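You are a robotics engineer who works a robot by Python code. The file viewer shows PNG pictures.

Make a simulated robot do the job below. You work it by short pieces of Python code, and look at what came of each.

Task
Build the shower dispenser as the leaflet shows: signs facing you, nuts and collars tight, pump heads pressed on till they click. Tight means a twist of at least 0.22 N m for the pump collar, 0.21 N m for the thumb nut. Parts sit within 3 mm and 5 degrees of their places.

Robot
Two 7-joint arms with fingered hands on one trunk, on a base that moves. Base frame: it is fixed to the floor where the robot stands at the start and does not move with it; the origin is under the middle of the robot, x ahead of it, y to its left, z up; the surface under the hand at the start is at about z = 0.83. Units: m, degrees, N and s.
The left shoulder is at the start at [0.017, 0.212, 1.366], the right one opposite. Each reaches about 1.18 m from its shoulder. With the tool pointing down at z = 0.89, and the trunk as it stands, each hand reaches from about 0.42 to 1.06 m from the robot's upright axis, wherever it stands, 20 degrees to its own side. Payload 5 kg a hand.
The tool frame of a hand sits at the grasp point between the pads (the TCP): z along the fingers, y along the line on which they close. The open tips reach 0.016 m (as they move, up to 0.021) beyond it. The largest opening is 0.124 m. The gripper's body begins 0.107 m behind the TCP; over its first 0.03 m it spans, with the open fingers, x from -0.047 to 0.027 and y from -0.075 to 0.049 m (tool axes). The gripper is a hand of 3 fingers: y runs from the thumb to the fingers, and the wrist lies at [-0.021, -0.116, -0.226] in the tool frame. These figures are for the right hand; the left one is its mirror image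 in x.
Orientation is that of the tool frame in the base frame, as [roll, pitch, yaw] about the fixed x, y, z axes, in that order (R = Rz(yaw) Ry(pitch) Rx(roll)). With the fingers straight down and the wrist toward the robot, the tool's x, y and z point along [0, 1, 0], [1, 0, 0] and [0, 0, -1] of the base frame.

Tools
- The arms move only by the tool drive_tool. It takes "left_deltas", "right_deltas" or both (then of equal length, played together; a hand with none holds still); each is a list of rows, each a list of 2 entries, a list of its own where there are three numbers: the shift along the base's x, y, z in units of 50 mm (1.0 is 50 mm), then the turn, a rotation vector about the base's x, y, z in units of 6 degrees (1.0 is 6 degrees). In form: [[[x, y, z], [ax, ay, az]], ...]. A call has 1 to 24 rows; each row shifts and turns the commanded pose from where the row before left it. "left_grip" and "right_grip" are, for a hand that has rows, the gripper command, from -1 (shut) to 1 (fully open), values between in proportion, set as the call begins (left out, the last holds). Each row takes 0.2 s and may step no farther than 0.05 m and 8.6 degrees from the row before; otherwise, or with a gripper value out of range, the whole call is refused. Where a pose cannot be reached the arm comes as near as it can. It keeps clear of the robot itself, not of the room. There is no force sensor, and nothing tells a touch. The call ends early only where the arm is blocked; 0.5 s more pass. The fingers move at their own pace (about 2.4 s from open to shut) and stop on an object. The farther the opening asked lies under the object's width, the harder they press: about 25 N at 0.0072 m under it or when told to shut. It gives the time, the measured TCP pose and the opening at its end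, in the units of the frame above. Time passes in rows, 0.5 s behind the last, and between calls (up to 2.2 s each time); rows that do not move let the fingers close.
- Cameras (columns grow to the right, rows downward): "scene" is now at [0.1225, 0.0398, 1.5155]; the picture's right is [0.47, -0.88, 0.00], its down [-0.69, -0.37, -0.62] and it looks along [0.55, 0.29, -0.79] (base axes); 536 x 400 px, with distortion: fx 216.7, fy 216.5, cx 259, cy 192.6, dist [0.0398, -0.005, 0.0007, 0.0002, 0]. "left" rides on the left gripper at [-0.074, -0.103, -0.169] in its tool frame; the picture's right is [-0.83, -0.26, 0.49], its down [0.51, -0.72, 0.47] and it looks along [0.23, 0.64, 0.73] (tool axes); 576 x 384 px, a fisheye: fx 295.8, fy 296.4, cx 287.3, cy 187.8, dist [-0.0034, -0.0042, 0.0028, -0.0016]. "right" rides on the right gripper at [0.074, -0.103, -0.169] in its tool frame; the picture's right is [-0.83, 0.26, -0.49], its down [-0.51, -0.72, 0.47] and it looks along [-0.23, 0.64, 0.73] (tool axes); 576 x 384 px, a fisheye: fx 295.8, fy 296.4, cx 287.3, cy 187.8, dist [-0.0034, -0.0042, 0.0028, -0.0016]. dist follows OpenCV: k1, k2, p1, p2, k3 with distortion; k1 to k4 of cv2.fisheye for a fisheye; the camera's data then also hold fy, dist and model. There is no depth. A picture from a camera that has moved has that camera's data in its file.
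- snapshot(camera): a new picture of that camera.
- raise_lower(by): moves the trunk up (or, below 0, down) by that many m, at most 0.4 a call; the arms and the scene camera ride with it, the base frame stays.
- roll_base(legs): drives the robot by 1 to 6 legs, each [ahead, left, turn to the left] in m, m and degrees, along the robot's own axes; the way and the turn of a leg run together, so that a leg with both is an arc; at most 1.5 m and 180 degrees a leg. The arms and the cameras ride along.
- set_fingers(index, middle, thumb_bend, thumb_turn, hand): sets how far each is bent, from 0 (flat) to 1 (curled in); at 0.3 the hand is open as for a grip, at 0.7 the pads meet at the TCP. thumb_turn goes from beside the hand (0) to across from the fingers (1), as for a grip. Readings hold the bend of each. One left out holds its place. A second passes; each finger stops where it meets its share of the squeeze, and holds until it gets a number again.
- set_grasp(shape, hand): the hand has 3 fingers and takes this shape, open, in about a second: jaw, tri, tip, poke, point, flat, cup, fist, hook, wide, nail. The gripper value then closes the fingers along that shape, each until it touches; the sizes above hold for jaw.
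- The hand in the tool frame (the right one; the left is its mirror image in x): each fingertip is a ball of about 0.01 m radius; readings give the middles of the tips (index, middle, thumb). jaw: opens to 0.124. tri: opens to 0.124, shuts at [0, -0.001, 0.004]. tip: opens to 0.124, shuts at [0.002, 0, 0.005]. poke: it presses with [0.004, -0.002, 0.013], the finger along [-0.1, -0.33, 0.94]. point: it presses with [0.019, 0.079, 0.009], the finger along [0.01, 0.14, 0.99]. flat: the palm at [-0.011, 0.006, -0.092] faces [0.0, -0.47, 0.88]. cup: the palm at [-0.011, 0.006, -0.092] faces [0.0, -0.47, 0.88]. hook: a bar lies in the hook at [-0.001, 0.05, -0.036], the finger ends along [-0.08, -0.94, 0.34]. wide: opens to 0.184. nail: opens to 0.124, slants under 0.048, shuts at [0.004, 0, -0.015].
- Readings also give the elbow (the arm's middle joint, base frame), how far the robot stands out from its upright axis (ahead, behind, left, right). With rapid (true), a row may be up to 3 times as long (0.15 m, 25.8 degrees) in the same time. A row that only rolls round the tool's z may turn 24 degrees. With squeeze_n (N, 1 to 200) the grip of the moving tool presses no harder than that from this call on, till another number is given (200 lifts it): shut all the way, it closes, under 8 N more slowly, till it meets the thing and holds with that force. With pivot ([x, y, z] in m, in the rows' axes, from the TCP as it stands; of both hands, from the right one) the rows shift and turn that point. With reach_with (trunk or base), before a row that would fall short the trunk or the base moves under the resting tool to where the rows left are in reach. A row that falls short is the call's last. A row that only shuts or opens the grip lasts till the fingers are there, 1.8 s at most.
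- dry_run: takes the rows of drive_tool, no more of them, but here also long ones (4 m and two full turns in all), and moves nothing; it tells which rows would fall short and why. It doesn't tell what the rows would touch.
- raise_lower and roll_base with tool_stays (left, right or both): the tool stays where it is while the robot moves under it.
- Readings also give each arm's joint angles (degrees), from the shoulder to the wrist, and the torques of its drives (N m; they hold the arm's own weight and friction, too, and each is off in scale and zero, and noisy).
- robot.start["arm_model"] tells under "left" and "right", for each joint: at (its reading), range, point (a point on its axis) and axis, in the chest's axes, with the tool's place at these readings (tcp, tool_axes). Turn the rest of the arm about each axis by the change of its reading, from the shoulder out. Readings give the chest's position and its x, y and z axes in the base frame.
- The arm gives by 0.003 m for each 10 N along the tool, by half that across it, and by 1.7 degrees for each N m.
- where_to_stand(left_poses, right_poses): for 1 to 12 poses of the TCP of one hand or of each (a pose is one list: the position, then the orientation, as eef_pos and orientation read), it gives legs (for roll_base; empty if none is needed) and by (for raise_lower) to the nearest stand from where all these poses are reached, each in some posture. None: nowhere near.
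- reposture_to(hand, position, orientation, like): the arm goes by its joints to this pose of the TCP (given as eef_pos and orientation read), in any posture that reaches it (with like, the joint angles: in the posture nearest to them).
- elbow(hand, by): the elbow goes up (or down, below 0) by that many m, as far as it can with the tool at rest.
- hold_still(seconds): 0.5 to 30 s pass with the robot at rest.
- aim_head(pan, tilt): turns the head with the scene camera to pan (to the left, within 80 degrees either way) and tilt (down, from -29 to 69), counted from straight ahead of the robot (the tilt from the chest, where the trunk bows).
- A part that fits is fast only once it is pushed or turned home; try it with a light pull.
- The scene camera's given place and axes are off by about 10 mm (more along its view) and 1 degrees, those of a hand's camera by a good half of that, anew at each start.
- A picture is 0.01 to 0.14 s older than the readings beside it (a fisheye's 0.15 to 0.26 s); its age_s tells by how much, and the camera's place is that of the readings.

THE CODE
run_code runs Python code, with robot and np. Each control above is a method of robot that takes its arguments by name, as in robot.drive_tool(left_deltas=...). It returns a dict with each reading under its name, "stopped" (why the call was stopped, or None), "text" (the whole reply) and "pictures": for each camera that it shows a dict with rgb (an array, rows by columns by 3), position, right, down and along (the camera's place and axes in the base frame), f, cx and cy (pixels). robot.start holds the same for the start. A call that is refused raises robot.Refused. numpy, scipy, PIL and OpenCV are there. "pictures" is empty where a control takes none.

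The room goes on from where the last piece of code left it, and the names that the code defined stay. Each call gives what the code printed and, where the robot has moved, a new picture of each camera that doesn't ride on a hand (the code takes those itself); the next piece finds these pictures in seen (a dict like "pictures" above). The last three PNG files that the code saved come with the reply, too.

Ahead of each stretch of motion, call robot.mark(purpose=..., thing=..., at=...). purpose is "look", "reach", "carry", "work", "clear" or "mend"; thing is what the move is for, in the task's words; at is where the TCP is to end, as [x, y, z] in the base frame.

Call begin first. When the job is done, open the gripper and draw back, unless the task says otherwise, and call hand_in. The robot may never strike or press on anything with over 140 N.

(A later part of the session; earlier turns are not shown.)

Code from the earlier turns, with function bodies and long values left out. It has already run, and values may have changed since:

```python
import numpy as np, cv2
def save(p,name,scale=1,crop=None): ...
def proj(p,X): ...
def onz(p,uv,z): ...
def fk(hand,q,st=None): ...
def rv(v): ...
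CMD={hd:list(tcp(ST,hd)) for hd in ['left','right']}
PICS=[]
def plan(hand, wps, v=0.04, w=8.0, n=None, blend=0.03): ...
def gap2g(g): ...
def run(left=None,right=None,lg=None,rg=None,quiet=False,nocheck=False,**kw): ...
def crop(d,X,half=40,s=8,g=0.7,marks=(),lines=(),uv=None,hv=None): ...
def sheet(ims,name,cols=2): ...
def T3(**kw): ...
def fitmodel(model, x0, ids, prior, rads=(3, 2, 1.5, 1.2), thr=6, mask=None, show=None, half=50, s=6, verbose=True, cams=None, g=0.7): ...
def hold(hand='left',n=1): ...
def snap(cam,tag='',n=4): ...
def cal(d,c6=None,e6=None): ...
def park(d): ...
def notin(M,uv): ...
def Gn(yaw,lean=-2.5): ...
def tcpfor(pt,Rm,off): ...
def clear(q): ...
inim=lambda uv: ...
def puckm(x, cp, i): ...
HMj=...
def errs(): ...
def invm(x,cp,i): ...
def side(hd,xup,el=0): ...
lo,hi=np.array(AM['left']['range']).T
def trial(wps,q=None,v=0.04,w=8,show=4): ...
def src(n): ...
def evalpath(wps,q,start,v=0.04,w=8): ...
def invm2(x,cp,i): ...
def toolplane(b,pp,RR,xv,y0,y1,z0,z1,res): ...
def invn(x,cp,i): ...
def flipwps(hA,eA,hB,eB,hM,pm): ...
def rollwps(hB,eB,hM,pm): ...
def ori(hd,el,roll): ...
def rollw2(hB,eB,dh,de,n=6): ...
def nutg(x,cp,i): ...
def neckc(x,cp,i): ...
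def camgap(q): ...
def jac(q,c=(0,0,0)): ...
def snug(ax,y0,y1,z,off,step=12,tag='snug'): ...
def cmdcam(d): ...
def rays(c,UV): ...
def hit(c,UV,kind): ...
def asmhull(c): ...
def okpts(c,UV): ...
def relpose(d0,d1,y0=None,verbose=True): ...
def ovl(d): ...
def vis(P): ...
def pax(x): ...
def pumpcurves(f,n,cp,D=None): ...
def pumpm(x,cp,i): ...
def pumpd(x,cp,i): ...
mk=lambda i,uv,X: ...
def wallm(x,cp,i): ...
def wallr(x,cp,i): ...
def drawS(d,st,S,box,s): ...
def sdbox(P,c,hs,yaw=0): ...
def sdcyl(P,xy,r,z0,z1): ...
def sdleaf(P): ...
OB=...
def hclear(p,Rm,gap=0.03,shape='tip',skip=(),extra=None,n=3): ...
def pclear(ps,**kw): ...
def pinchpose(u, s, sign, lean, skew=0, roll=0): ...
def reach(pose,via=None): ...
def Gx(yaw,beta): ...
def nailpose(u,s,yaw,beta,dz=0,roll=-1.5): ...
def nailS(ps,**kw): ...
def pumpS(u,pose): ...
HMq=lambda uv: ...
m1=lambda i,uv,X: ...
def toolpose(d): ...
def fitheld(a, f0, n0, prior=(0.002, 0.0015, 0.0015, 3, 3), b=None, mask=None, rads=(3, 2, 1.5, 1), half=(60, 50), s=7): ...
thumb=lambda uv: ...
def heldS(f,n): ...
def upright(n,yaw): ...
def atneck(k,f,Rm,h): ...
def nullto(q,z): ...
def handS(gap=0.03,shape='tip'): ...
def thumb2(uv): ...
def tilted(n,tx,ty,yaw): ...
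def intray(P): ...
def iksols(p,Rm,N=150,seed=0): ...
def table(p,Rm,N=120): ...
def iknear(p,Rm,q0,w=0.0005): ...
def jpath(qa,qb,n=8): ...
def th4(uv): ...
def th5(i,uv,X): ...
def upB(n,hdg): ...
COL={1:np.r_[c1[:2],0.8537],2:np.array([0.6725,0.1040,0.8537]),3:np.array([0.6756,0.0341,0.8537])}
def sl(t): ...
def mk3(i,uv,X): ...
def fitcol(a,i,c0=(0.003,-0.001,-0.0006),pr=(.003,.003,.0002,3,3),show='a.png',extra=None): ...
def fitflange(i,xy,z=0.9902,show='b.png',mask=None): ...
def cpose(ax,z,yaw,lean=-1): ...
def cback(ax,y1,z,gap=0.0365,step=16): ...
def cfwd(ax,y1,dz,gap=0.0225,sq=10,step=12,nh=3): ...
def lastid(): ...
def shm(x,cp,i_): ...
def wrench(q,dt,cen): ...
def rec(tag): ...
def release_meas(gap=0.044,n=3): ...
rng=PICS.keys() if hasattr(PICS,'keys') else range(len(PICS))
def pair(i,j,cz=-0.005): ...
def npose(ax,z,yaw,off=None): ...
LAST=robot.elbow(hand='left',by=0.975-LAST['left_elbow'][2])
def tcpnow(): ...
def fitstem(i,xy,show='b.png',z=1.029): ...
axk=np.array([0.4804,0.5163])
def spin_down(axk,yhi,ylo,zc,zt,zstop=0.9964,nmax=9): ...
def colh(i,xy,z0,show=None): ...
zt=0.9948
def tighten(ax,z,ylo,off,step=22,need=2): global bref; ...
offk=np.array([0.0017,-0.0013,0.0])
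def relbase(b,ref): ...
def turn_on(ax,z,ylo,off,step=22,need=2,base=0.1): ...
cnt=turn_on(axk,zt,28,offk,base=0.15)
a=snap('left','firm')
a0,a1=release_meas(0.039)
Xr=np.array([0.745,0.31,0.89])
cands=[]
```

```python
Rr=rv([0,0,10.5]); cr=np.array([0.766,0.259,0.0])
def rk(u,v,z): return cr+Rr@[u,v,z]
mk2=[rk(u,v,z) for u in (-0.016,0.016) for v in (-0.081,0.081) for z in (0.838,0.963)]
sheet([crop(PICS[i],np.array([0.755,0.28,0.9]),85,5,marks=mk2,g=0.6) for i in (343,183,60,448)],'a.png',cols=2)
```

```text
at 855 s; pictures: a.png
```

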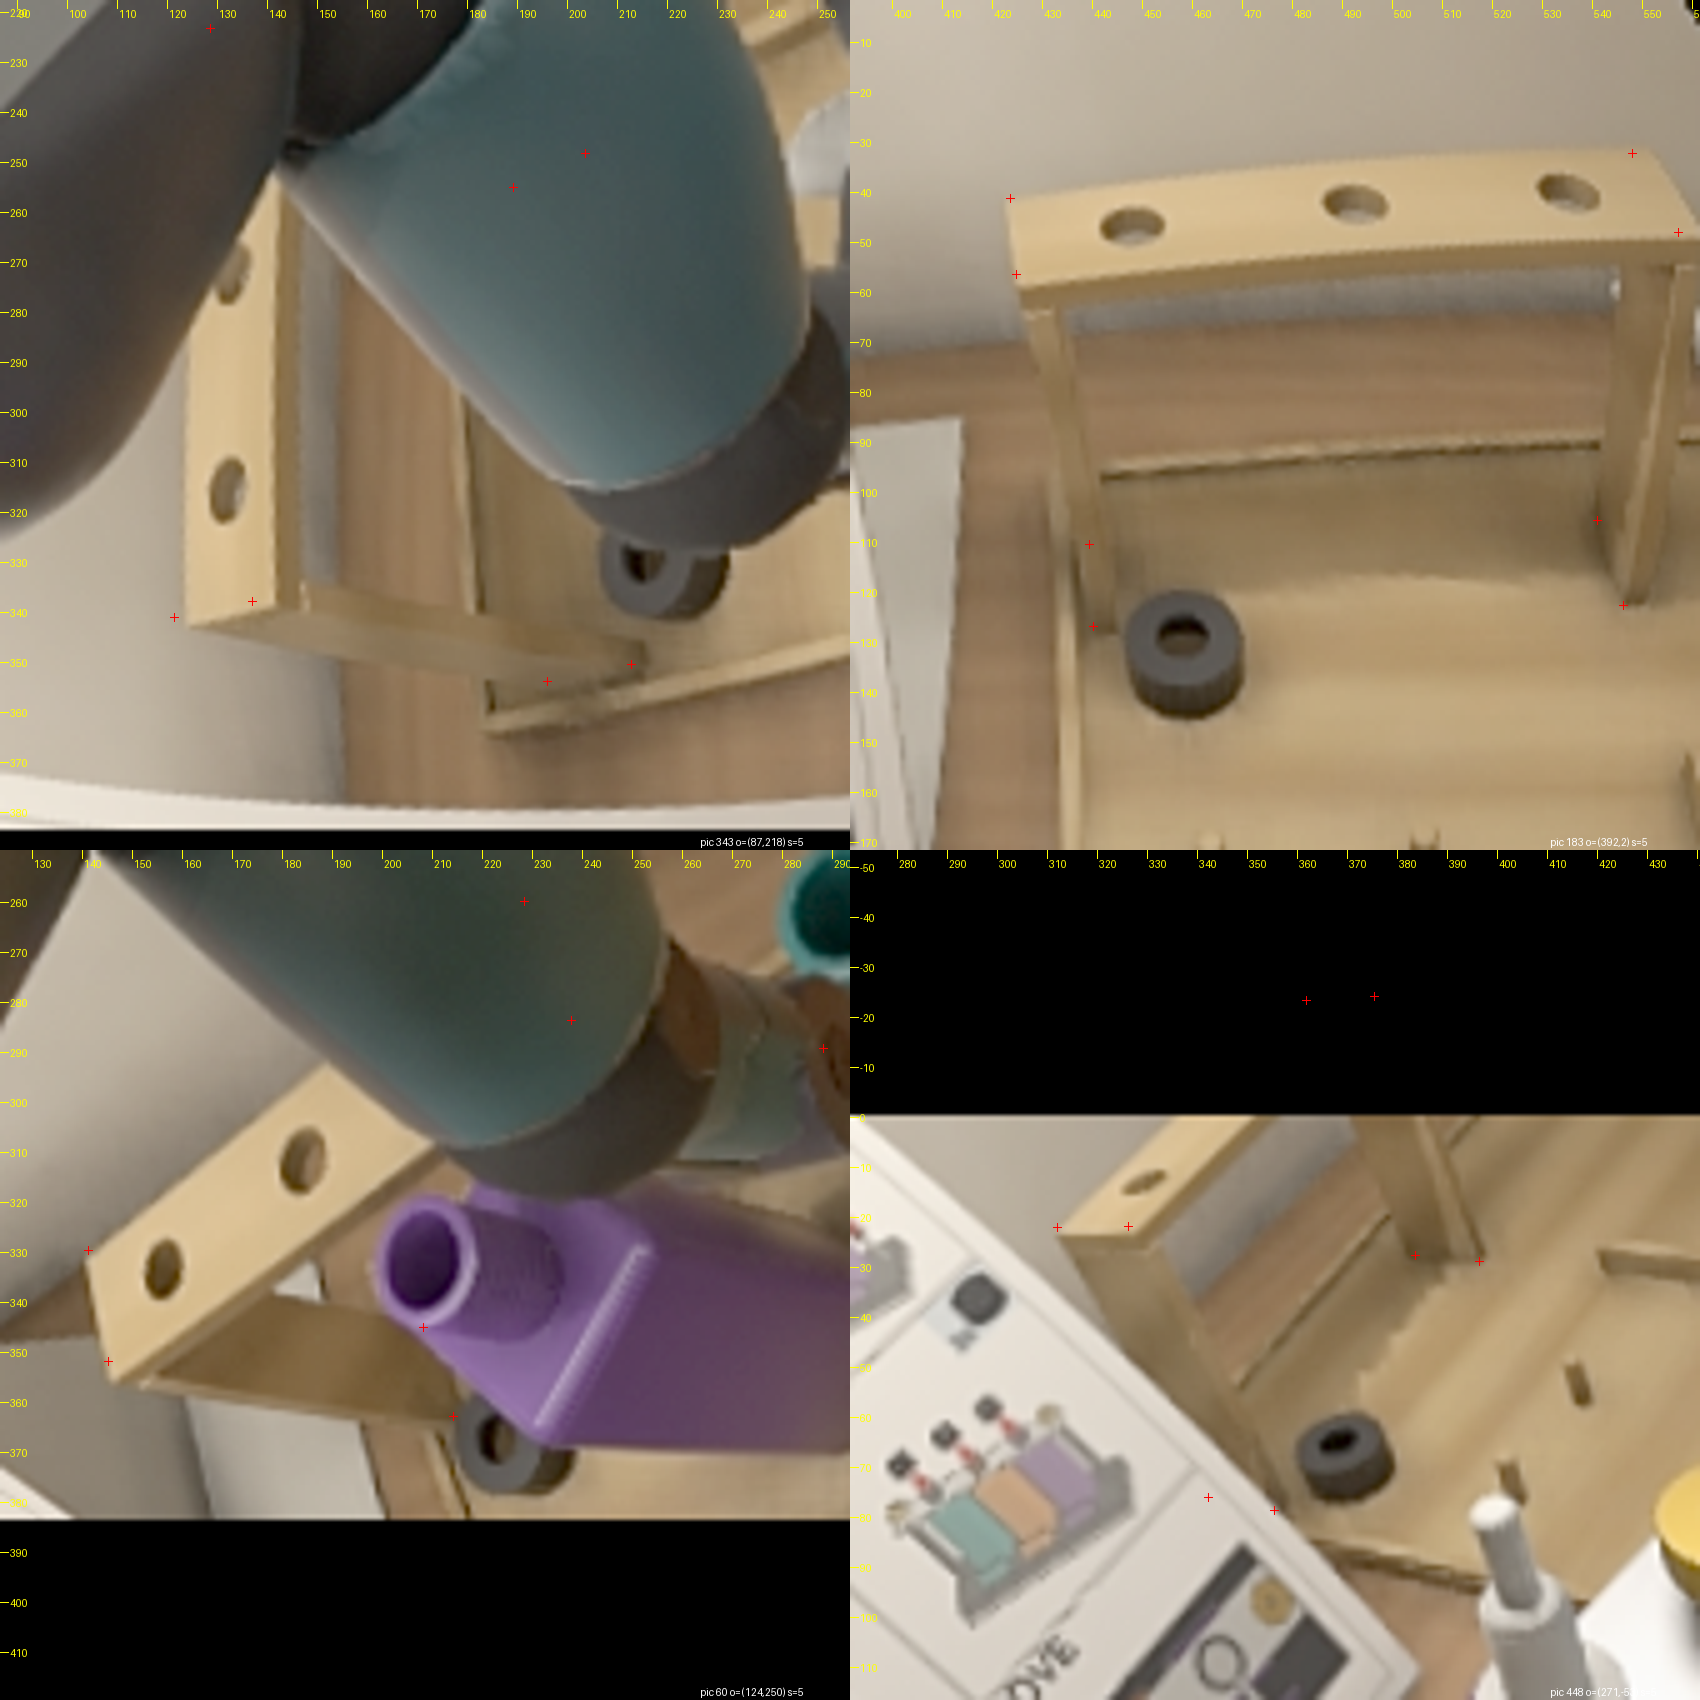

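```python
def uvz(X): d=Rr.T@(np.array(X)-cr); return d.round(4)
A_=T3(p343=(141.3,340),p183=(425.3,59),p60=(146,356.5),p448=(329,23.5)); print('top LF',uvz(A_))
A_=T3(p343=(123.7,343),p183=(422.7,42),p60=(140.5,331),p448=(312.5,23.5)); print('top LB',uvz(A_))
for i,uv,z in ((343,(215.3,346),.838),(183,(445,128),.838),(343,(216,351),.838),(183,(439.5,128.3),.838),(183,(551,122.3),.838),(183,(546,122.3),.838),(448,(397,28.5),.838),(183,(561.5,49),.9625),(183,(552,31),.9625)):
    print(i,uv,uvz(onz(cal(PICS[i]),uv,z)))
for i in (343,183,60,448,496):
    try:
        x=fitmodel(puckm,np.r_[COL[1],0.0166,0.0155,0.0075],[i],prior=np.array([.003,.003,.00005,.0003,.0003,.0003]),rads=(3,2,1.5,1),thr=3,verbose=False); print(i,x[:2],uvz(x[:3]))
    except Exception as ex: print(i,ex)
```

```text
[0.7302 0.3362 0.9616] [[-0.4, -1.3], [-1.1, 1.4], [0.2, -0.3], [-0.5, -0.3]]
top LF [-0.0212  0.0825  0.9616]
[0.7655 0.3432 0.962 ] [[-1.0, -0.2], [-0.3, 0.7], [0.8, 0.3], [-0.3, -0.3]]
top LB [0.0149 0.0829 0.962 ]
343 (215.3, 346) [-0.0213  0.0755  0.838 ]
183 (445, 128) [-0.0186  0.0741  0.838 ]
343 (216, 351) [-0.0214  0.0826  0.838 ]
183 (439.5, 128.3) [-0.0185  0.0823  0.838 ]
183 (551, 122.3) [-0.0154 -0.089   0.838 ]
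183 (546, 122.3) [-0.0153 -0.0808  0.838 ]
448 (397, 28.5) [-0.0163 -0.0827  0.838 ]
183 (561.5, 49) [-0.0168 -0.0865  0.9625]
183 (552, 31) [ 0.0195 -0.0881  0.9625]
343 [0.7185 0.3072] [-0.038   0.056   0.8537]
183 [0.7221 0.3064] [-0.0345  0.0546  0.8537]
60 [0.7202 0.3071] [-0.0363  0.0556  0.8537]
448 [0.7214 0.3079] [-0.0349  0.0562  0.8537]
496 [0.7202 0.3068] [-0.0363  0.0553  0.8537]
at 855 s; pictures: none, as the robot has not moved
```

```python
def rackf(P):
    a_=sdbox(P,rk(-0.0015,-0.002,0.958),(0.0195,0.086,0.005),10.0)
    b_=sdbox(P,rk(-0.003,0.0785,0.896),(0.018,0.0045,0.06),10.0)
    c_=sdbox(P,rk(0.001,-0.085,0.896),(0.018,0.0045,0.06),10.0)
    return np.minimum(a_,np.minimum(b_,c_))
OB['rack']=rackf
COL[1]=np.array([0.7202,0.3072,0.8537])
def densify(H):
    ch=[(0,1),(1,2),(2,3),(3,4),(5,6),(6,7),(7,8),(4,9),(8,10),(9,10),(10,11),(11,12),(12,13),(16,17),(17,18),(18,19),(19,20)]
    return np.array([(H[i]*(1-t)+H[j]*t) for i,j in ch for t in (0.33,0.67)])
def hcl(p,Rm,gap,shape,skip=(),n=2): return hclear(p,Rm,gap,shape,skip=skip,extra=densify(handS(gap,shape)),n=n)
out=[]
for shape,betas,off,gap in (('jaw',(0,5,10,14),np.array([0.003,-0.001,0.0045]),0.036),('tip',(15,25,35,45),np.array([-0.0012,-0.001,0.0045]),0.040)):
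    for yaw in range(0,250,10):
        for be in betas:
            for sg in (1,-1):
                Rm=Gx(yaw,sg*be); p=tcpfor(np.r_[COL[1][:2],0.8495],Rm,off)
                c=hcl(p,Rm,gap,shape,skip=('col1','table'))
                out.append((c[0][0],shape,yaw,sg*be,c))
for sh in ('jaw','tip'):
    for o in sorted([o for o in out if o[1]==sh],key=lambda o:-o[0])[:10]: print(o)
```

```text
(0.0048, 'jaw', 200, 14, [(0.0048, 'rack', 0), (0.0086, 'leaf', 3)])
(0.0046, 'jaw', 10, -14, [(0.0046, 'leaf', 33), (0.0076, 'rack', 5)])
(0.0017, 'jaw', 200, 10, [(0.0017, 'rack', 8), (0.0086, 'leaf', 3)])
(0.0016, 'jaw', 20, -14, [(0.0016, 'rack', 20), (0.0091, 'leaf', 7)])
(0.0011, 'jaw', 10, -10, [(0.0011, 'leaf', 12), (0.0011, 'rack', 9)])
(0.0007, 'jaw', 210, 14, [(0.0007, 'rack', 8), (0.0098, 'leaf', 25)])
(-0.0003, 'jaw', 0, -14, [(-0.0003, 'leaf', 12), (0.0027, 'rack', 5)])
(-0.0003, 'jaw', 190, 14, [(-0.0003, 'rack', 0), (0.0053, 'leaf', 51)])
(-0.0004, 'jaw', 190, 10, [(-0.0004, 'rack', 0), (0.0057, 'leaf', 51)])
(-0.0021, 'jaw', 190, 5, [(-0.0021, 'rack', 35), (0.0061, 'leaf', 52)])
(0.0202, 'tip', 50, -45, [(0.0202, 'pegs', 31), (0.0216, 'rack', 20)])
(0.0191, 'tip', 40, -45, [(0.0191, 'rack', 5), (0.0264, 'pegs', 31)])
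(0.0185, 'tip', 230, 35, [(0.0185, 'rack', 8), (0.0188, 'pegs', 18)])
(0.0184, 'tip', 220, 35, [(0.0184, 'pegs', 18), (0.0192, 'rack', 0)])
(0.016, 'tip', 40, -35, [(0.016, 'rack', 20), (0.0286, 'leaf', 31)])
(0.0144, 'tip', 30, -45, [(0.0144, 'rack', 5), (0.0217, 'nutR', 13)])
(0.0142, 'tip', 30, -35, [(0.0142, 'rack', 5), (0.0212, 'leaf', 32)])
(0.014, 'tip', 210, 35, [(0.014, 'leaf', 2), (0.0143, 'rack', 0)])
(0.013, 'tip', 220, 25, [(0.013, 'rack', 8), (0.0177, 'leaf', 2)])
(0.0128, 'tip', 210, 45, [(0.0128, 'pegs', 18), (0.0144, 'rack', 0)])
at 855 s; pictures: none, as the robot has not moved
```

```python
offt=np.array([-0.0012,-0.001,0.0045])
p0,R0=CMD['left']; p0=p0.copy(); qn=np.array(LAST['left_joint angles'])
pU=p0+[0,0,0.075]
qU=evalpath([(pU,R0)],qn,CMD['left'])[1][-1]
print(hclear(pU,R0,0.124,'tip'),hclear(pU,R0,0.124,'jaw'))
ax2=np.array([0.4803,0.4452])
for yaw,be in ((45,-40),(55,-42),(65,-45)):
    Rg1=Gx(yaw,be); pg1=tcpfor(np.r_[COL[1][:2],0.8505],Rg1,offt)
    ph1=pg1+[-0.028,-0.012,0.04]
    for ez in (None,1.05):
        qs=qU if ez is None else nullto(qU,ez); qs=qs[0] if isinstance(qs,tuple) else qs
        wps=[(np.array([0.56,0.38,1.08]),Gx((yaw+28)/2,be*0.4)),(np.array([0.645,0.275,0.98]),Gx(yaw,be*0.95)),(ph1,Rg1),(pg1,Rg1)]
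        ev=evalpath(wps,qs,[pU,R0]); d=ev[0]; print(yaw,be,ez,'marg',d['marg'],'q6',d['q6'],'elb',np.round(d['elb'],2),'err',d['err'],d['cl'],ev[1][-1].round(),fk('left',ev[1][-1])[2][3].round(2),hcl(pg1,Rg1,0.042,'tip',skip=('col1','table'),n=3))
        for y2 in (yaw,20):
            R2=Gx(y2,be); p2=tcpfor(np.r_[ax2,1.002],R2,offt)
            w2=[(ph1,Rg1),(np.array([0.62,0.29,1.02]),Rg1),(p2+[0.03,-0.03,0.075],R2),(p2+[0,0,0.05],R2),(p2,R2)]
            e2=evalpath(w2,ev[1][-1],[pg1,Rg1]); d=e2[0]; print('      carry',y2,'marg',d['marg'],'q6',d['q6'],'elb',np.round(d['elb'],2),'err',d['err'],e2[1][-1].round(),hcl(p2,R2,0.042,'tip',skip=('pumpR','neck2'),n=2))
```

```text
[(0.0366, 'pumpR', 0), (0.0394, 'pumpL', 5), (0.0614, 'colL', 5)] [(0.0366, 'pumpR', 0), (0.0394, 'pumpL', 5), (0.0614, 'colL', 5)]
45 -40 None marg 0.0 q6 27.0 elb [1.28 1.47] err 0.0 [0.05 0.1  0.07 0.11] [-66. 146.  21. 103.  -7. -43.  89.] [0.42 0.47 1.43] [(0.0187, 'rack', 20), (0.0272, 'pegs', 31), (0.0328, 'leaf', 6)]
      carry 45 marg 1.0 q6 36.0 elb [1.44 1.62] err 0.0 [-14. 118. -22. 137. -19. -39.  74.] [(0.0165, 'nutR', 21), (0.0222, 'plate', 0)]
      carry 20 marg 1.0 q6 4.0 elb [1.44 1.59] err 0.0 [ 15. 107. -44. 130. -40.  -6.  69.] [(0.0083, 'nutR', 0), (0.0181, 'colM', 5)]
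45 -40 1.05 marg 11.0 q6 56.0 elb [0.95 1.05] err 0.0 [-0.    0.11  0.2   0.06] [ 21.  26. -13. 103.  16. -56. -38.] [0.13 0.42 0.95] [(0.0187, 'rack', 20), (0.0272, 'pegs', 31), (0.0328, 'leaf', 6)]
      carry 45 marg 4.0 q6 58.0 elb [0.95 1.01] err 0.0 [-10.  36.  23. 137.  39. -67. -45.] [(0.0165, 'nutR', 21), (0.0222, 'plate', 0)]
      carry 20 marg 11.0 q6 58.0 elb [0.95 1.07] err 0.0 [-14.  43.  30. 130.  71. -63. -75.] [(0.0083, 'nutR', 0), (0.0181, 'colM', 5)]
55 -42 None marg 0.0 q6 31.0 elb [1.27 1.46] err 0.02 [0.07 0.1  0.07 0.13] [-66. 144.  26. 106.   4. -48.  82.] [0.41 0.48 1.43] [(0.0119, 'rack', 20), (0.0204, 'pegs', 31), (0.0392, 'leaf', 6)]
      carry 55 marg 0.0 q6 49.0 elb [1.43 1.58] err 0.005 [-19. 113. -14. 139.  -7. -52.  65.] [(0.0208, 'nutR', 22), (0.0226, 'plate', 0)]
      carry 20 marg 0.0 q6 6.0 elb [1.43 1.56] err 0.005 [ 21. 106. -50. 130. -33.  -7.  59.] [(0.0083, 'nutR', 0), (0.0181, 'colM', 5)]
55 -42 1.05 marg 11.0 q6 59.0 elb [0.95 1.05] err 0.0 [0.02 0.11 0.2  0.06] [ 22.  26. -17. 103.   2. -59. -23.] [0.14 0.41 0.95] [(0.0119, 'rack', 20), (0.0204, 'pegs', 31), (0.0392, 'leaf', 6)]
      carry 55 marg 2.0 q6 61.0 elb [0.95 1.02] err 0.0 [-10.  37.  18. 139.  24. -69. -31.] [(0.0208, 'nutR', 22), (0.0226, 'plate', 0)]
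      carry 20 marg 9.0 q6 55.0 elb [0.95 1.11] err 0.0 [-20.  47.  30. 130.  72. -55. -74.] [(0.0083, 'nutR', 0), (0.0181, 'colM', 5)]
65 -45 None marg 0.0 q6 36.0 elb [1.27 1.46] err 0.038 [0.09 0.1  0.07 0.14] [-66. 145.  28. 107.  13. -55.  81.] [0.41 0.48 1.43] [(0.007, 'rack', 20), (0.0152, 'pegs', 31), (0.0461, 'leaf', 30)]
      carry 65 marg 0.0 q6 58.0 elb [1.43 1.54] err 0.028 [-32. 110.   1. 140.   0. -67.  62.] [(0.0232, 'plate', 0), (0.0252, 'nutR', 22)]
      carry 20 marg 0.0 q6 7.0 elb [1.43 1.53] err 0.029 [ 28. 104. -57. 131. -34.  -9.  55.] [(0.0083, 'nutR', 0), (0.0181, 'colM', 5)]
65 -45 1.05 marg 11.0 q6 65.0 elb [0.95 1.05] err 0.0 [0.04 0.11 0.2  0.05] [ 25.  25. -23. 102. -11. -65. -10.] [0.16 0.4  0.95] [(0.007, 'rack', 20), (0.0152, 'pegs', 31), (0.0461, 'leaf', 30)]
      carry 65 marg 1.0 q6 67.0 elb [0.95 1.02] err 0.0 [ -7.  39.  10. 140.   9. -74. -18.] [(0.0232, 'plate', 0), (0.0252, 'nutR', 22)]
      carry 20 marg 7.0 q6 43.0 elb [0.95 1.16] err 0.0 [-28.  54.  30. 131.  71. -43. -72.] [(0.0083, 'nutR', 0), (0.0181, 'colM', 5)]
at 855 s; pictures: none, as the robot has not moved
```

```python
def armcl(q,n=2):
    P_=fk('left',q)[2]; el,wr=P_[3],P_[5]; L=np.linalg.norm(el-wr); u=(el-wr)/L
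    prof=[(0,0.058),(0.05,0.05),(0.09,0.06),(0.12,0.078),(0.175,0.082),(0.23,0.078),(0.27,0.06),(0.32,0.055),(L,0.07)]
    S=np.array([np.r_[wr+u*s,r] for s,r in prof]); o=[]
    for k,f in OB.items():
        if k in('table',): continue
        d=f(S[:,:3])-S[:,3]; o.append((round(float(d.min()),3),k,int(d.argmin())))
    return sorted(o)[:n]
for yaw,be in ((45,-40),(50,-38),(55,-42),(220,35),(210,35)):
    Rg1=Gx(yaw,be); pg1=tcpfor(np.r_[COL[1][:2],0.8505],Rg1,offt)
    q0=iknear(pg1,Rg1,np.array([22,26,-17,103,2,-59,-23.]) if yaw<100 else np.array([30,30,-30,105,-60,-80,140.]))
    print(yaw,be,hcl(pg1,Rg1,0.042,'tip',skip=('col1','table'),n=2))
    for ez in (0.95,1.05,1.15,1.25):
        q=nullto(q0,ez); q=q[0] if isinstance(q,tuple) else q
        print('    ',ez,q.round(),fk('left',q)[2][3].round(2),'marg %.0f'%min((q-lo).min(),(hi-q).min()),armcl(q),np.round(clear(q),2))
```

```text
45 -40 [(0.0187, 'rack', 20), (0.0272, 'pegs', 31)]
     0.95 [ 21.  27. -14. 103.  16. -55. -37.] [0.13 0.42 0.95] marg 41 [(-0.009, 'nutR', 3), (-0.005, 'plate', 3)] [-0.    0.27  0.34  0.06]
     1.05 [ 32.  45. -39. 103.  15. -49. -10.] [0.17 0.54 1.05] marg 41 [(-0.013, 'nutR', 3), (0.0, 'plate', 3)] [-0.01  0.27  0.24  0.1 ]
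     1.15 [ 52.  55. -68. 103.  12. -45.  12.] [0.23 0.58 1.15] marg 41 [(0.004, 'pumpR', 3), (0.007, 'nutR', 3)] [0.   0.27 0.2  0.11]
     1.25 [  78.   56. -103.  103.    7.  -42.   35.] [0.29 0.59 1.25] marg 41 [(0.018, 'pumpR', 3), (0.033, 'nutR', 3)] [0.02 0.22 0.2  0.11]
50 -38 [(0.011, 'rack', 20), (0.0256, 'pegs', 31)]
     0.95 [ 22.  27. -15. 103.  12. -58. -30.] [0.14 0.42 0.95] marg 41 [(-0.004, 'nutR', 3), (0.001, 'plate', 3)] [0.   0.27 0.35 0.06]
     1.05 [ 34.  45. -40. 103.  14. -53.  -5.] [0.18 0.53 1.05] marg 41 [(-0.009, 'nutR', 3), (0.005, 'plate', 3)] [-0.01  0.27  0.24  0.1 ]
     1.15 [ 53.  54. -69. 103.  13. -49.  16.] [0.24 0.58 1.15] marg 41 [(0.005, 'pumpR', 4), (0.01, 'nutR', 3)] [0.01 0.26 0.21 0.11]
     1.25 [  79.   55. -103.  103.   10.  -46.   38.] [0.3  0.58 1.25] marg 41 [(0.027, 'pumpR', 3), (0.037, 'nutR', 3)] [0.02 0.21 0.21 0.11]
55 -42 [(0.0119, 'rack', 20), (0.0204, 'pegs', 31)]
     0.95 [ 22.  26. -18. 103.   2. -59. -22.] [0.14 0.41 0.95] marg 41 [(0.012, 'nutR', 3), (0.013, 'plate', 3)] [0.02 0.28 0.35 0.06]
     1.05 [ 35.  44. -43. 103.   4. -58.   3.] [0.19 0.52 1.05] marg 41 [(-0.003, 'nutR', 3), (0.008, 'plate', 3)] [0.   0.28 0.25 0.1 ]
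     1.15 [ 55.  52. -73. 103.   5. -56.  24.] [0.25 0.57 1.15] marg 41 [(0.01, 'nutR', 3), (0.011, 'pumpR', 4)] [0.01 0.27 0.22 0.11]
     1.25 [  81.   53. -106.  103.    6.  -54.   44.] [0.31 0.57 1.25] marg 41 [(0.03, 'pumpR', 4), (0.035, 'nutR', 3)] [0.03 0.21 0.23 0.11]
220 35 [(0.0192, 'pegs', 18), (0.0197, 'rack', 0)]
     0.95 [  36.    2.  -14.   80.  -44. -112.  138.] [0.25 0.22 0.95] marg 3 [(0.05, 'head2', 5), (0.055, 'head3', 4)] [0.14 0.27 0.56 0.03]
     1.05 [  37.    7.  -20.   80.  -36. -115.  143.] [0.26 0.25 0.96] marg 0 [(0.052, 'head2', 5), (0.055, 'rack', 0)] [0.12 0.27 0.53 0.03]
     1.15 [  37.    7.  -20.   80.  -36. -115.  143.] [0.26 0.25 0.96] marg 0 [(0.052, 'head2', 5), (0.055, 'rack', 0)] [0.12 0.27 0.53 0.03]
     1.25 [  37.    7.  -20.   80.  -36. -115.  143.] [0.26 0.25 0.96] marg 0 [(0.052, 'head2', 5), (0.055, 'rack', 0)] [0.12 0.27 0.53 0.03]
210 35 [(0.0136, 'leaf', 2), (0.0148, 'rack', 0)]
     0.95 [  34.   11.  -23.   86.  -32. -111.  138.] [0.24 0.29 0.95] marg 4 [(0.054, 'head1', 5), (0.054, 'head2', 4)] [0.1  0.27 0.49 0.03]
     1.05 [  39.   19.  -35.   86.  -19. -115.  147.] [0.26 0.35 0.98] marg 0 [(0.061, 'nutR', 5), (0.062, 'plate', 5)] [0.06 0.27 0.44 0.04]
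     1.15 [  39.   19.  -35.   86.  -19. -115.  147.] [0.26 0.35 0.98] marg 0 [(0.061, 'nutR', 5), (0.062, 'plate', 5)] [0.06 0.27 0.44 0.04]
     1.25 [  39.   19.  -35.   86.  -19. -115.  147.] [0.26 0.35 0.98] marg 0 [(0.061, 'nutR', 5), (0.062, 'plate', 5)] [0.06 0.27 0.44 0.04]
at 855 s; pictures: none, as the robot has not moved
```

```python
def nz(q,ez):
    q=nullto(q,ez); return q[0] if isinstance(q,tuple) else q
out=[]
for yaw in list(range(45,85,5))+list(range(205,240,5)):
    for be in (35,42,48,55):
        b_=-be if yaw<100 else be
        Rg1=Gx(yaw,b_); pg1=tcpfor(np.r_[COL[1][:2],0.8505],Rg1,offt)
        hc=hcl(pg1,Rg1,0.042,'tip',skip=('col1','table'),n=1)[0]; tb=hcl(pg1,Rg1,0.042,'tip',skip=[k for k in OB if k!='table'],n=1)[0]
        q0=iknear(pg1,Rg1,np.array([22,26,-17,103,2,-59,-23.]) if yaw<100 else np.array([33,5,-14,82,-44,-108,138.]))
        for ez in (0.91,0.95):
            q=nz(q0,ez); o=fk('left',q)
            if np.linalg.norm(o[0]-pg1)>0.003: continue
            ac=armcl(q,1)[0]; mg=min((q-lo).min(),(hi-q).min())
            out.append((round(min(hc[0],ac[0]-0.012,mg*0.002),4),yaw,b_,ez,hc,ac,tb[0],round(mg),q.round().tolist(),round(clear(q)[3],3)))
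for o in sorted(out,key=lambda o:-o[0])[:12]: print(o)
```

```text
(0.018, 50, -48, 0.91, (0.019, 'pegs', 31), (0.03, 'plate', 3), 0.0091, 39, [17.0, 16.0, -8.0, 104.0, 0.0, -53.0, -42.0], np.float64(0.041))
(0.0173, 215, 35, 0.91, (0.0173, 'rack', 0), (0.051, 'head2', 5), 0.0097, 11, [33.0, -3.0, -7.0, 83.0, -51.0, -104.0, 130.0], np.float64(0.028))
(0.0165, 55, -48, 0.91, (0.0165, 'pegs', 31), (0.041, 'plate', 3), 0.0091, 38, [18.0, 15.0, -9.0, 104.0, -6.0, -55.0, -36.0], np.float64(0.039))
(0.0163, 45, -55, 0.91, (0.0163, 'pegs', 32), (0.032, 'plate', 3), 0.0091, 39, [15.0, 17.0, -8.0, 105.0, -0.0, -46.0, -47.0], np.float64(0.036))
(0.0148, 210, 42, 0.91, (0.0148, 'rack', 0), (0.036, 'head3', 4), 0.0096, 18, [28.0, -2.0, -8.0, 87.0, -54.0, -97.0, 132.0], np.float64(0.018))
(np.float64(0.0148), 220, 35, 0.91, (0.0192, 'pegs', 18), (0.052, 'head2', 5), 0.0097, 7, [35.0, -3.0, -7.0, 80.0, -51.0, -108.0, 135.0], np.float64(0.028))
(0.0146, 60, -48, 0.91, (0.0146, 'pegs', 31), (0.051, 'plate', 3), 0.0091, 37, [19.0, 14.0, -11.0, 103.0, -12.0, -58.0, -29.0], np.float64(0.038))
(0.0146, 60, -48, 0.95, (0.0146, 'pegs', 31), (0.029, 'plate', 4), 0.0091, 41, [23.0, 26.0, -22.0, 103.0, -10.0, -60.0, -14.0], np.float64(0.048))
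(0.0143, 215, 42, 0.91, (0.0143, 'pegs', 18), (0.036, 'head3', 4), 0.0096, 14, [31.0, -2.0, -9.0, 84.0, -54.0, -101.0, 136.0], np.float64(0.017))
(0.0142, 50, -55, 0.91, (0.0142, 'pegs', 32), (0.041, 'plate', 3), 0.0091, 40, [16.0, 17.0, -11.0, 104.0, -8.0, -48.0, -38.0], np.float64(0.036))
(0.0137, 225, 42, 0.91, (0.0137, 'pegs', 18), (0.04, 'head3', 4), 0.0096, 8, [35.0, -4.0, -8.0, 77.0, -56.0, -107.0, 143.0], np.float64(0.024))
(0.0136, 210, 35, 0.91, (0.0136, 'leaf', 2), (0.049, 'head3', 4), 0.0097, 14, [31.0, -3.0, -6.0, 86.0, -51.0, -101.0, 126.0], np.float64(0.026))
at 855 s; pictures: none, as the robot has not moved
```

```python
def pathcl(qs):
    best={}
    for i,q in enumerate(qs):
        for c in armcl(q,3):
            if c[1] not in best or c[0]<best[c[1]][0]: best[c[1]]=(c[0],c[1],c[2],i)
    return sorted(best.values())[:3]
Rg1=Gx(53,-48); pg1=tcpfor(np.r_[COL[1][:2],0.8505],Rg1,offt)
ph1=pg1+[-0.024,-0.014,0.035]
R2=Gx(35,-48); p2=tcpfor(np.r_[ax2,1.002],R2,offt)
for ez in (1.05,1.0,0.96):
    qs=nz(qU,ez)
    wps=[(np.array([0.55,0.37,1.085]),Gx(42,-20)),(np.array([0.635,0.265,0.99]),Gx(53,-44)),(ph1,Rg1),(pg1,Rg1)]
    ev=evalpath(wps,qs,[pU,R0]); d=ev[0]; print(ez,qs.round(),'marg',d['marg'],'q6',d['q6'],'elb',np.round(d['elb'],2),'err',d['err'],d['cl'],ev[1][-1].round(),fk('left',ev[1][-1])[2][3].round(3),pathcl(ev[1]))
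    w2=[(ph1,Rg1),(np.array([0.635,0.275,1.0]),Rg1),(p2+[0.045,-0.045,0.08],R2),(p2+[0,0,0.05],R2),(p2,R2)]
    e2=evalpath(w2,ev[1][-1],[pg1,Rg1]); d=e2[0]; print('      carry marg',d['marg'],'q6',d['q6'],'elb',np.round(d['elb'],2),'err',d['err'],e2[1][-1].round(),pathcl(e2[1]),hcl(p2,R2,0.042,'tip',skip=('pumpR','neck2'),n=3))
```

```text
1.05 [  15.   46.   27.  108.   85. -106.  -51.] marg 11.0 q6 55.0 elb [0.94 1.05] err 0.0 [0.03 0.11 0.2  0.05] [ 21.  26. -19. 104.  -4. -55. -24.] [0.128 0.409 0.944] [(0.019, 'plate', 3, 13), (0.022, 'nutR', 3, 13), (0.025, 'bottles', 3, 13)]
      carry marg 4.0 q6 48.0 elb [0.94 1.09] err 0.0 [-22.  46.  25. 137.  43. -48. -50.] [(0.028, 'plate', 3, 0), (0.03, 'nutR', 3, 0), (0.034, 'bottles', 3, 0)] [(0.0116, 'nutR', 21), (0.0222, 'plate', 0), (0.0236, 'colM', 5)]
1.0 [  21.   39.   30.  108.   78. -115.  -52.] marg 2.0 q6 55.0 elb [0.92 1.01] err 0.0 [0.04 0.11 0.24 0.04] [ 19.  20. -13. 104.  -4. -55. -32.] [0.118 0.366 0.924] [(0.029, 'plate', 3, 13), (0.032, 'nutR', 3, 13), (0.034, 'bottles', 3, 13)]
      carry marg 4.0 q6 56.0 elb [0.92 1.03] err 0.0 [-17.  37.  26. 137.  46. -56. -60.] [(0.037, 'plate', 3, 0), (0.04, 'nutR', 3, 0), (0.043, 'bottles', 3, 0)] [(0.0116, 'nutR', 21), (0.0222, 'plate', 0), (0.0236, 'colM', 5)]
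0.96 [  21.   39.   30.  108.   78. -115.  -52.] marg 2.0 q6 55.0 elb [0.92 1.01] err 0.0 [0.04 0.11 0.24 0.04] [ 19.  20. -13. 104.  -4. -55. -32.] [0.118 0.366 0.924] [(0.029, 'plate', 3, 13), (0.032, 'nutR', 3, 13), (0.034, 'bottles', 3, 13)]
      carry marg 4.0 q6 56.0 elb [0.92 1.03] err 0.0 [-17.  37.  26. 137.  46. -56. -60.] [(0.037, 'plate', 3, 0), (0.04, 'nutR', 3, 0), (0.043, 'bottles', 3, 0)] [(0.0116, 'nutR', 21), (0.0222, 'plate', 0), (0.0236, 'colM', 5)]
at 855 s; pictures: none, as the robot has not moved
```

```python
RU=Gx(46,-14); pU=p0+[0.008,-0.015,0.085]
wps=[(p0+[0,0,0.04],Gn(31,-1)),(pU,RU)]
ps=plan('left',wps,v=0.025,w=7,blend=0.01)
print(pclear(ps,gap=0.04,shape='jaw',skip=('colM','neck1','plate','bottles')),hclear(pU,RU,0.124,'jaw'))
r=run(left=ps)
robot.mark(purpose='reach',thing='pump collar',at=pg1.round(4).tolist())
LAST=robot.elbow(hand='left',by=0.975-LAST['left_elbow'][2]); print(LAST['left_elbow'],LAST['left_joint angles'],errs())
LAST=robot.set_grasp(shape='tip',hand='left')
wps=[(np.array([0.565,0.36,1.085]),Gx(50,-30)),(np.array([0.64,0.265,0.985]),Gx(53,-46)),(ph1,Rg1)]
ev=evalpath(wps+[(pg1,Rg1)],LAST['left_joint angles'],CMD['left']); d=ev[0]; print('marg',d['marg'],'q6',d['q6'],'elb',np.round(d['elb'],2),d['cl'],ev[1][-1].round(),fk('left',ev[1][-1])[2][3].round(3),pathcl(ev[1]))
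ps=plan('left',wps); print(pclear(ps[:5],gap=0.12,shape='tip'),pclear(ps,gap=0.06,shape='tip'))
```

```text
[(0.0111, 'pumpM', 5, 0), (0.0184, 'pumpR', 1, 0), (0.0236, 'neck2', 0, 0), (0.0244, 'colL', 5, 0)] [(0.0605, 'pumpM', 5), (0.0613, 'pumpR', 0), (0.0633, 'pumpL', 5)]
left t 856.3 pos [0.4881 0.5005 1.0776] err mm [ 0.6  1.1 -2.2] ori [-179.7, -13.9, 46.0] err [0.13 0.28 0.07] gap 0.0408 elbow [-0.0412, 0.6671, 1.2269]
[0.0854, 0.4823, 0.9749] [16.2, 32.2, 33.8, 122.4, 59.9, -106.0, -45.6] (array([-0.1,  2.6, -3.1]), array([ 0.07, -0.07,  0.  ]))
marg 10.0 q6 55.0 elb [0.92 0.97] [0.04 0.17 0.28 0.04] [ 18.  19. -12. 104.  -4. -55. -34.] [0.115 0.357 0.92 ] [(0.032, 'plate', 3, 12), (0.036, 'nutR', 3, 12), (0.037, 'bottles', 3, 12)]
[(0.0427, 'pumpR', 5, 3), (0.0428, 'pumpM', 5, 1), (0.0663, 'pumpL', 5, 0), (0.0718, 'colM', 5, 1)] [(0.0286, 'col1', 0, 12), (0.0311, 'pegs', 5, 12), (0.0363, 'rack', 2, 11), (0.0394, 'pumpM', 5, 0)]
at 860 s; pictures: scene
```

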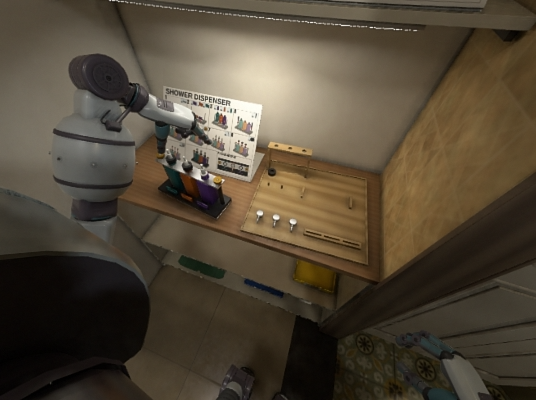

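```python
ps=plan('left',wps,v=0.033,w=7)
r=run(left=ps+[ps[-1]]*2,lg=gap2g(0.046),squeeze_n=9)
q=np.array(LAST['left_joint angles']); print(q,armcl(q),LAST['left_fingertips'])
ev=evalpath([(pg1,Rg1)],q,CMD['left']); print(pathcl(ev[1]))
a=snap('left','hover col1'); ia=lastid(); b=park(snap('right','side')); sc=snap('scene','s')
x=fitmodel(puckm,np.r_[COL[1],0.0166,0.0155,0.0075],[ia],prior=np.array([.003,.003,.00005,.0003,.0003,.0003]),mask=lambda i,uv,X:inim(uv)&~((uv[:,0]<308)&(uv[:,1]>272)),rads=(3,2,1.5,1),thr=3,show='b.png',half=32,s=12)
save(a,'a.png',2)
```

```text
left t 863.6 pos [0.6954 0.2945 0.8857] err mm [-0.1  3.9 -3.7] ori [-179.9, -47.9, 52.9] err [-0.04  0.11 -0.03] gap 0.0449 elbow [0.1111, 0.3915, 0.9334]
[ 18.4  23.6 -15.7 110.2  -3.4 -60.1 -27.8] [(0.046, 'plate', 3), (0.047, 'nutR', 3)] [[-0.0009, 0.0333, 0.0049], [0.0135, -0.0041, -0.0567], [0.0002, -0.0346, 0.0037]]
[(0.024, 'plate', 3, 2), (0.028, 'nutR', 3, 2), (0.03, 'bottles', 3, 2)]
pic 497 left hover col1
pic 498 right side
pic 499 scene s
fit [0.7211 0.3081 0.8537 0.0167 0.0158 0.0073] 
 sd [0.0003 0.0002 0.0001 0.0001 0.0002 0.0002] n [56] med px 0.12
at 864 s; pictures: scene, b.png, a.png
```

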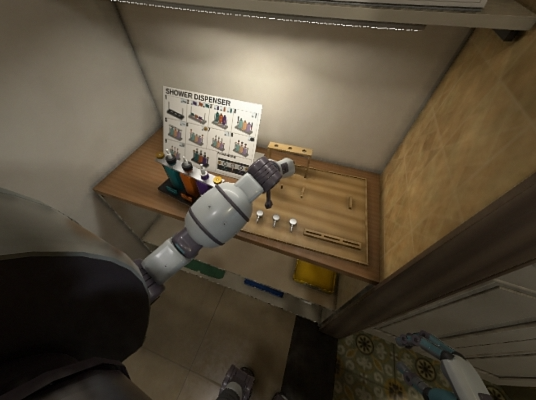

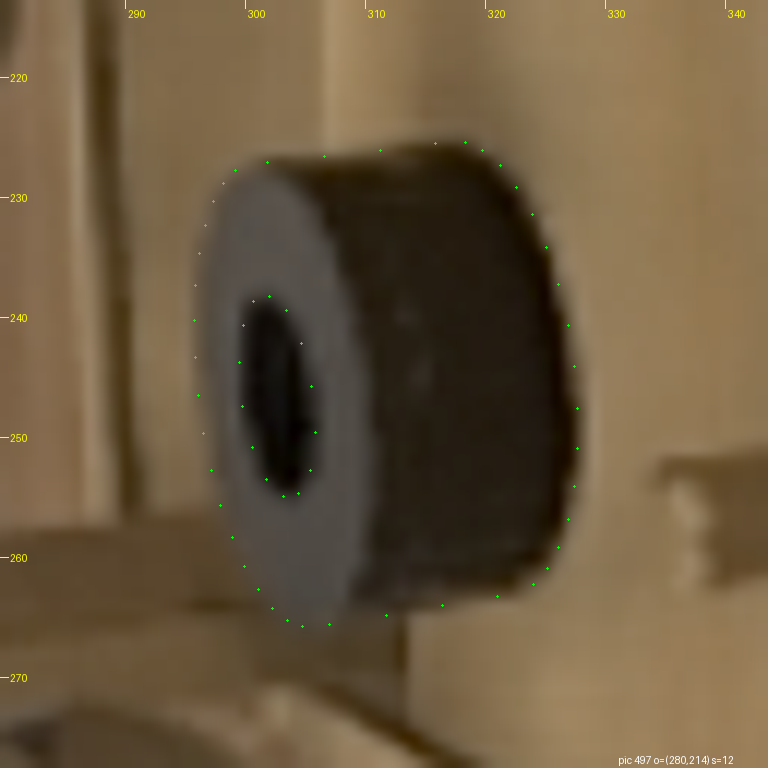

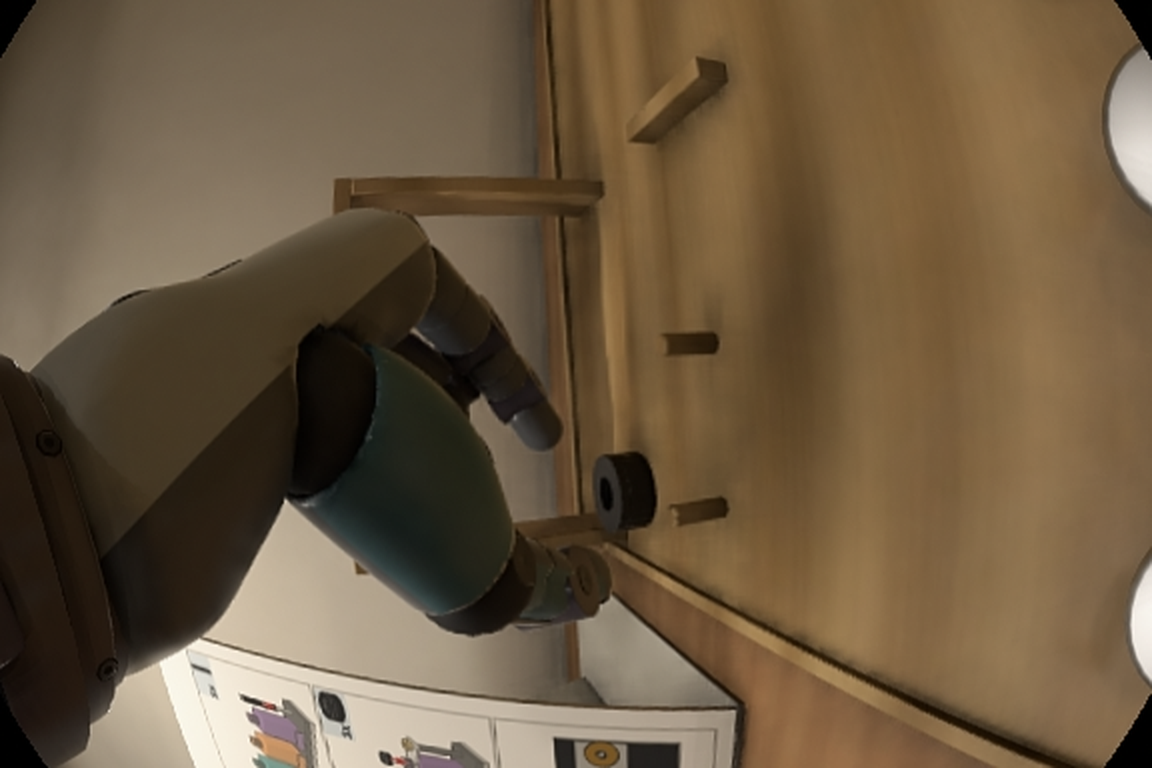

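```python
COL[1]=np.array([0.7205,0.3075,0.8537])
offt=np.array([-0.0008,-0.0012,0.0043])
pg1=tcpfor(np.r_[COL[1][:2],0.8502],Rg1,offt)
e=errs()[0]/1000
pc=pg1-e*0.85
p0=CMD['left'][0].copy()
ps=[(p0+(pc-p0)*np.array([t1,t1,t2]),Rg1) for t1,t2 in ((0.35,0.2),(0.68,0.45),(0.9,0.7),(1,0.88),(1,0.97),(1,1),(1,1))]
r=run(left=ps,lg=gap2g(0.042))
print(np.array(LAST['left_eef_pos'])-pg1,LAST['left_fingertips'],armcl(np.array(LAST['left_joint angles'])))
a=snap('left','at col1'); b=park(snap('right','side'))
pn,Rn=tcpnow(); tips=[pn+Rn@np.array(LAST['left_fingertips'][k]) for k in (0,2)]; print(tips,(tips[0]+tips[1])/2-COL[1])
sheet([crop(a,COL[1],45,10,g=0.6),crop(b,COL[1],22,20)],'b.png',cols=2)
```

```text
left t 865.0 pos [0.7205 0.3041 0.8542] err mm [ 0.6  2.8 -2.6] ori [-179.9, -47.9, 52.9] err [-0.04  0.11 -0.03] gap 0.0436 elbow [0.1259, 0.3883, 0.9342]
[ 0.0006 -0.0006  0.0005] [[-0.0013, 0.0295, 0.0055], [0.0135, -0.0041, -0.0567], [0.0001, -0.031, 0.0032]] [(0.023, 'plate', 3), (0.026, 'nutR', 3)]
pic 500 left at col1
pic 501 right side
[array([0.746 , 0.2889, 0.8495]), array([0.6972, 0.3247, 0.8522])] [ 0.0011 -0.0007 -0.0029]
at 865 s; pictures: scene, b.png
```

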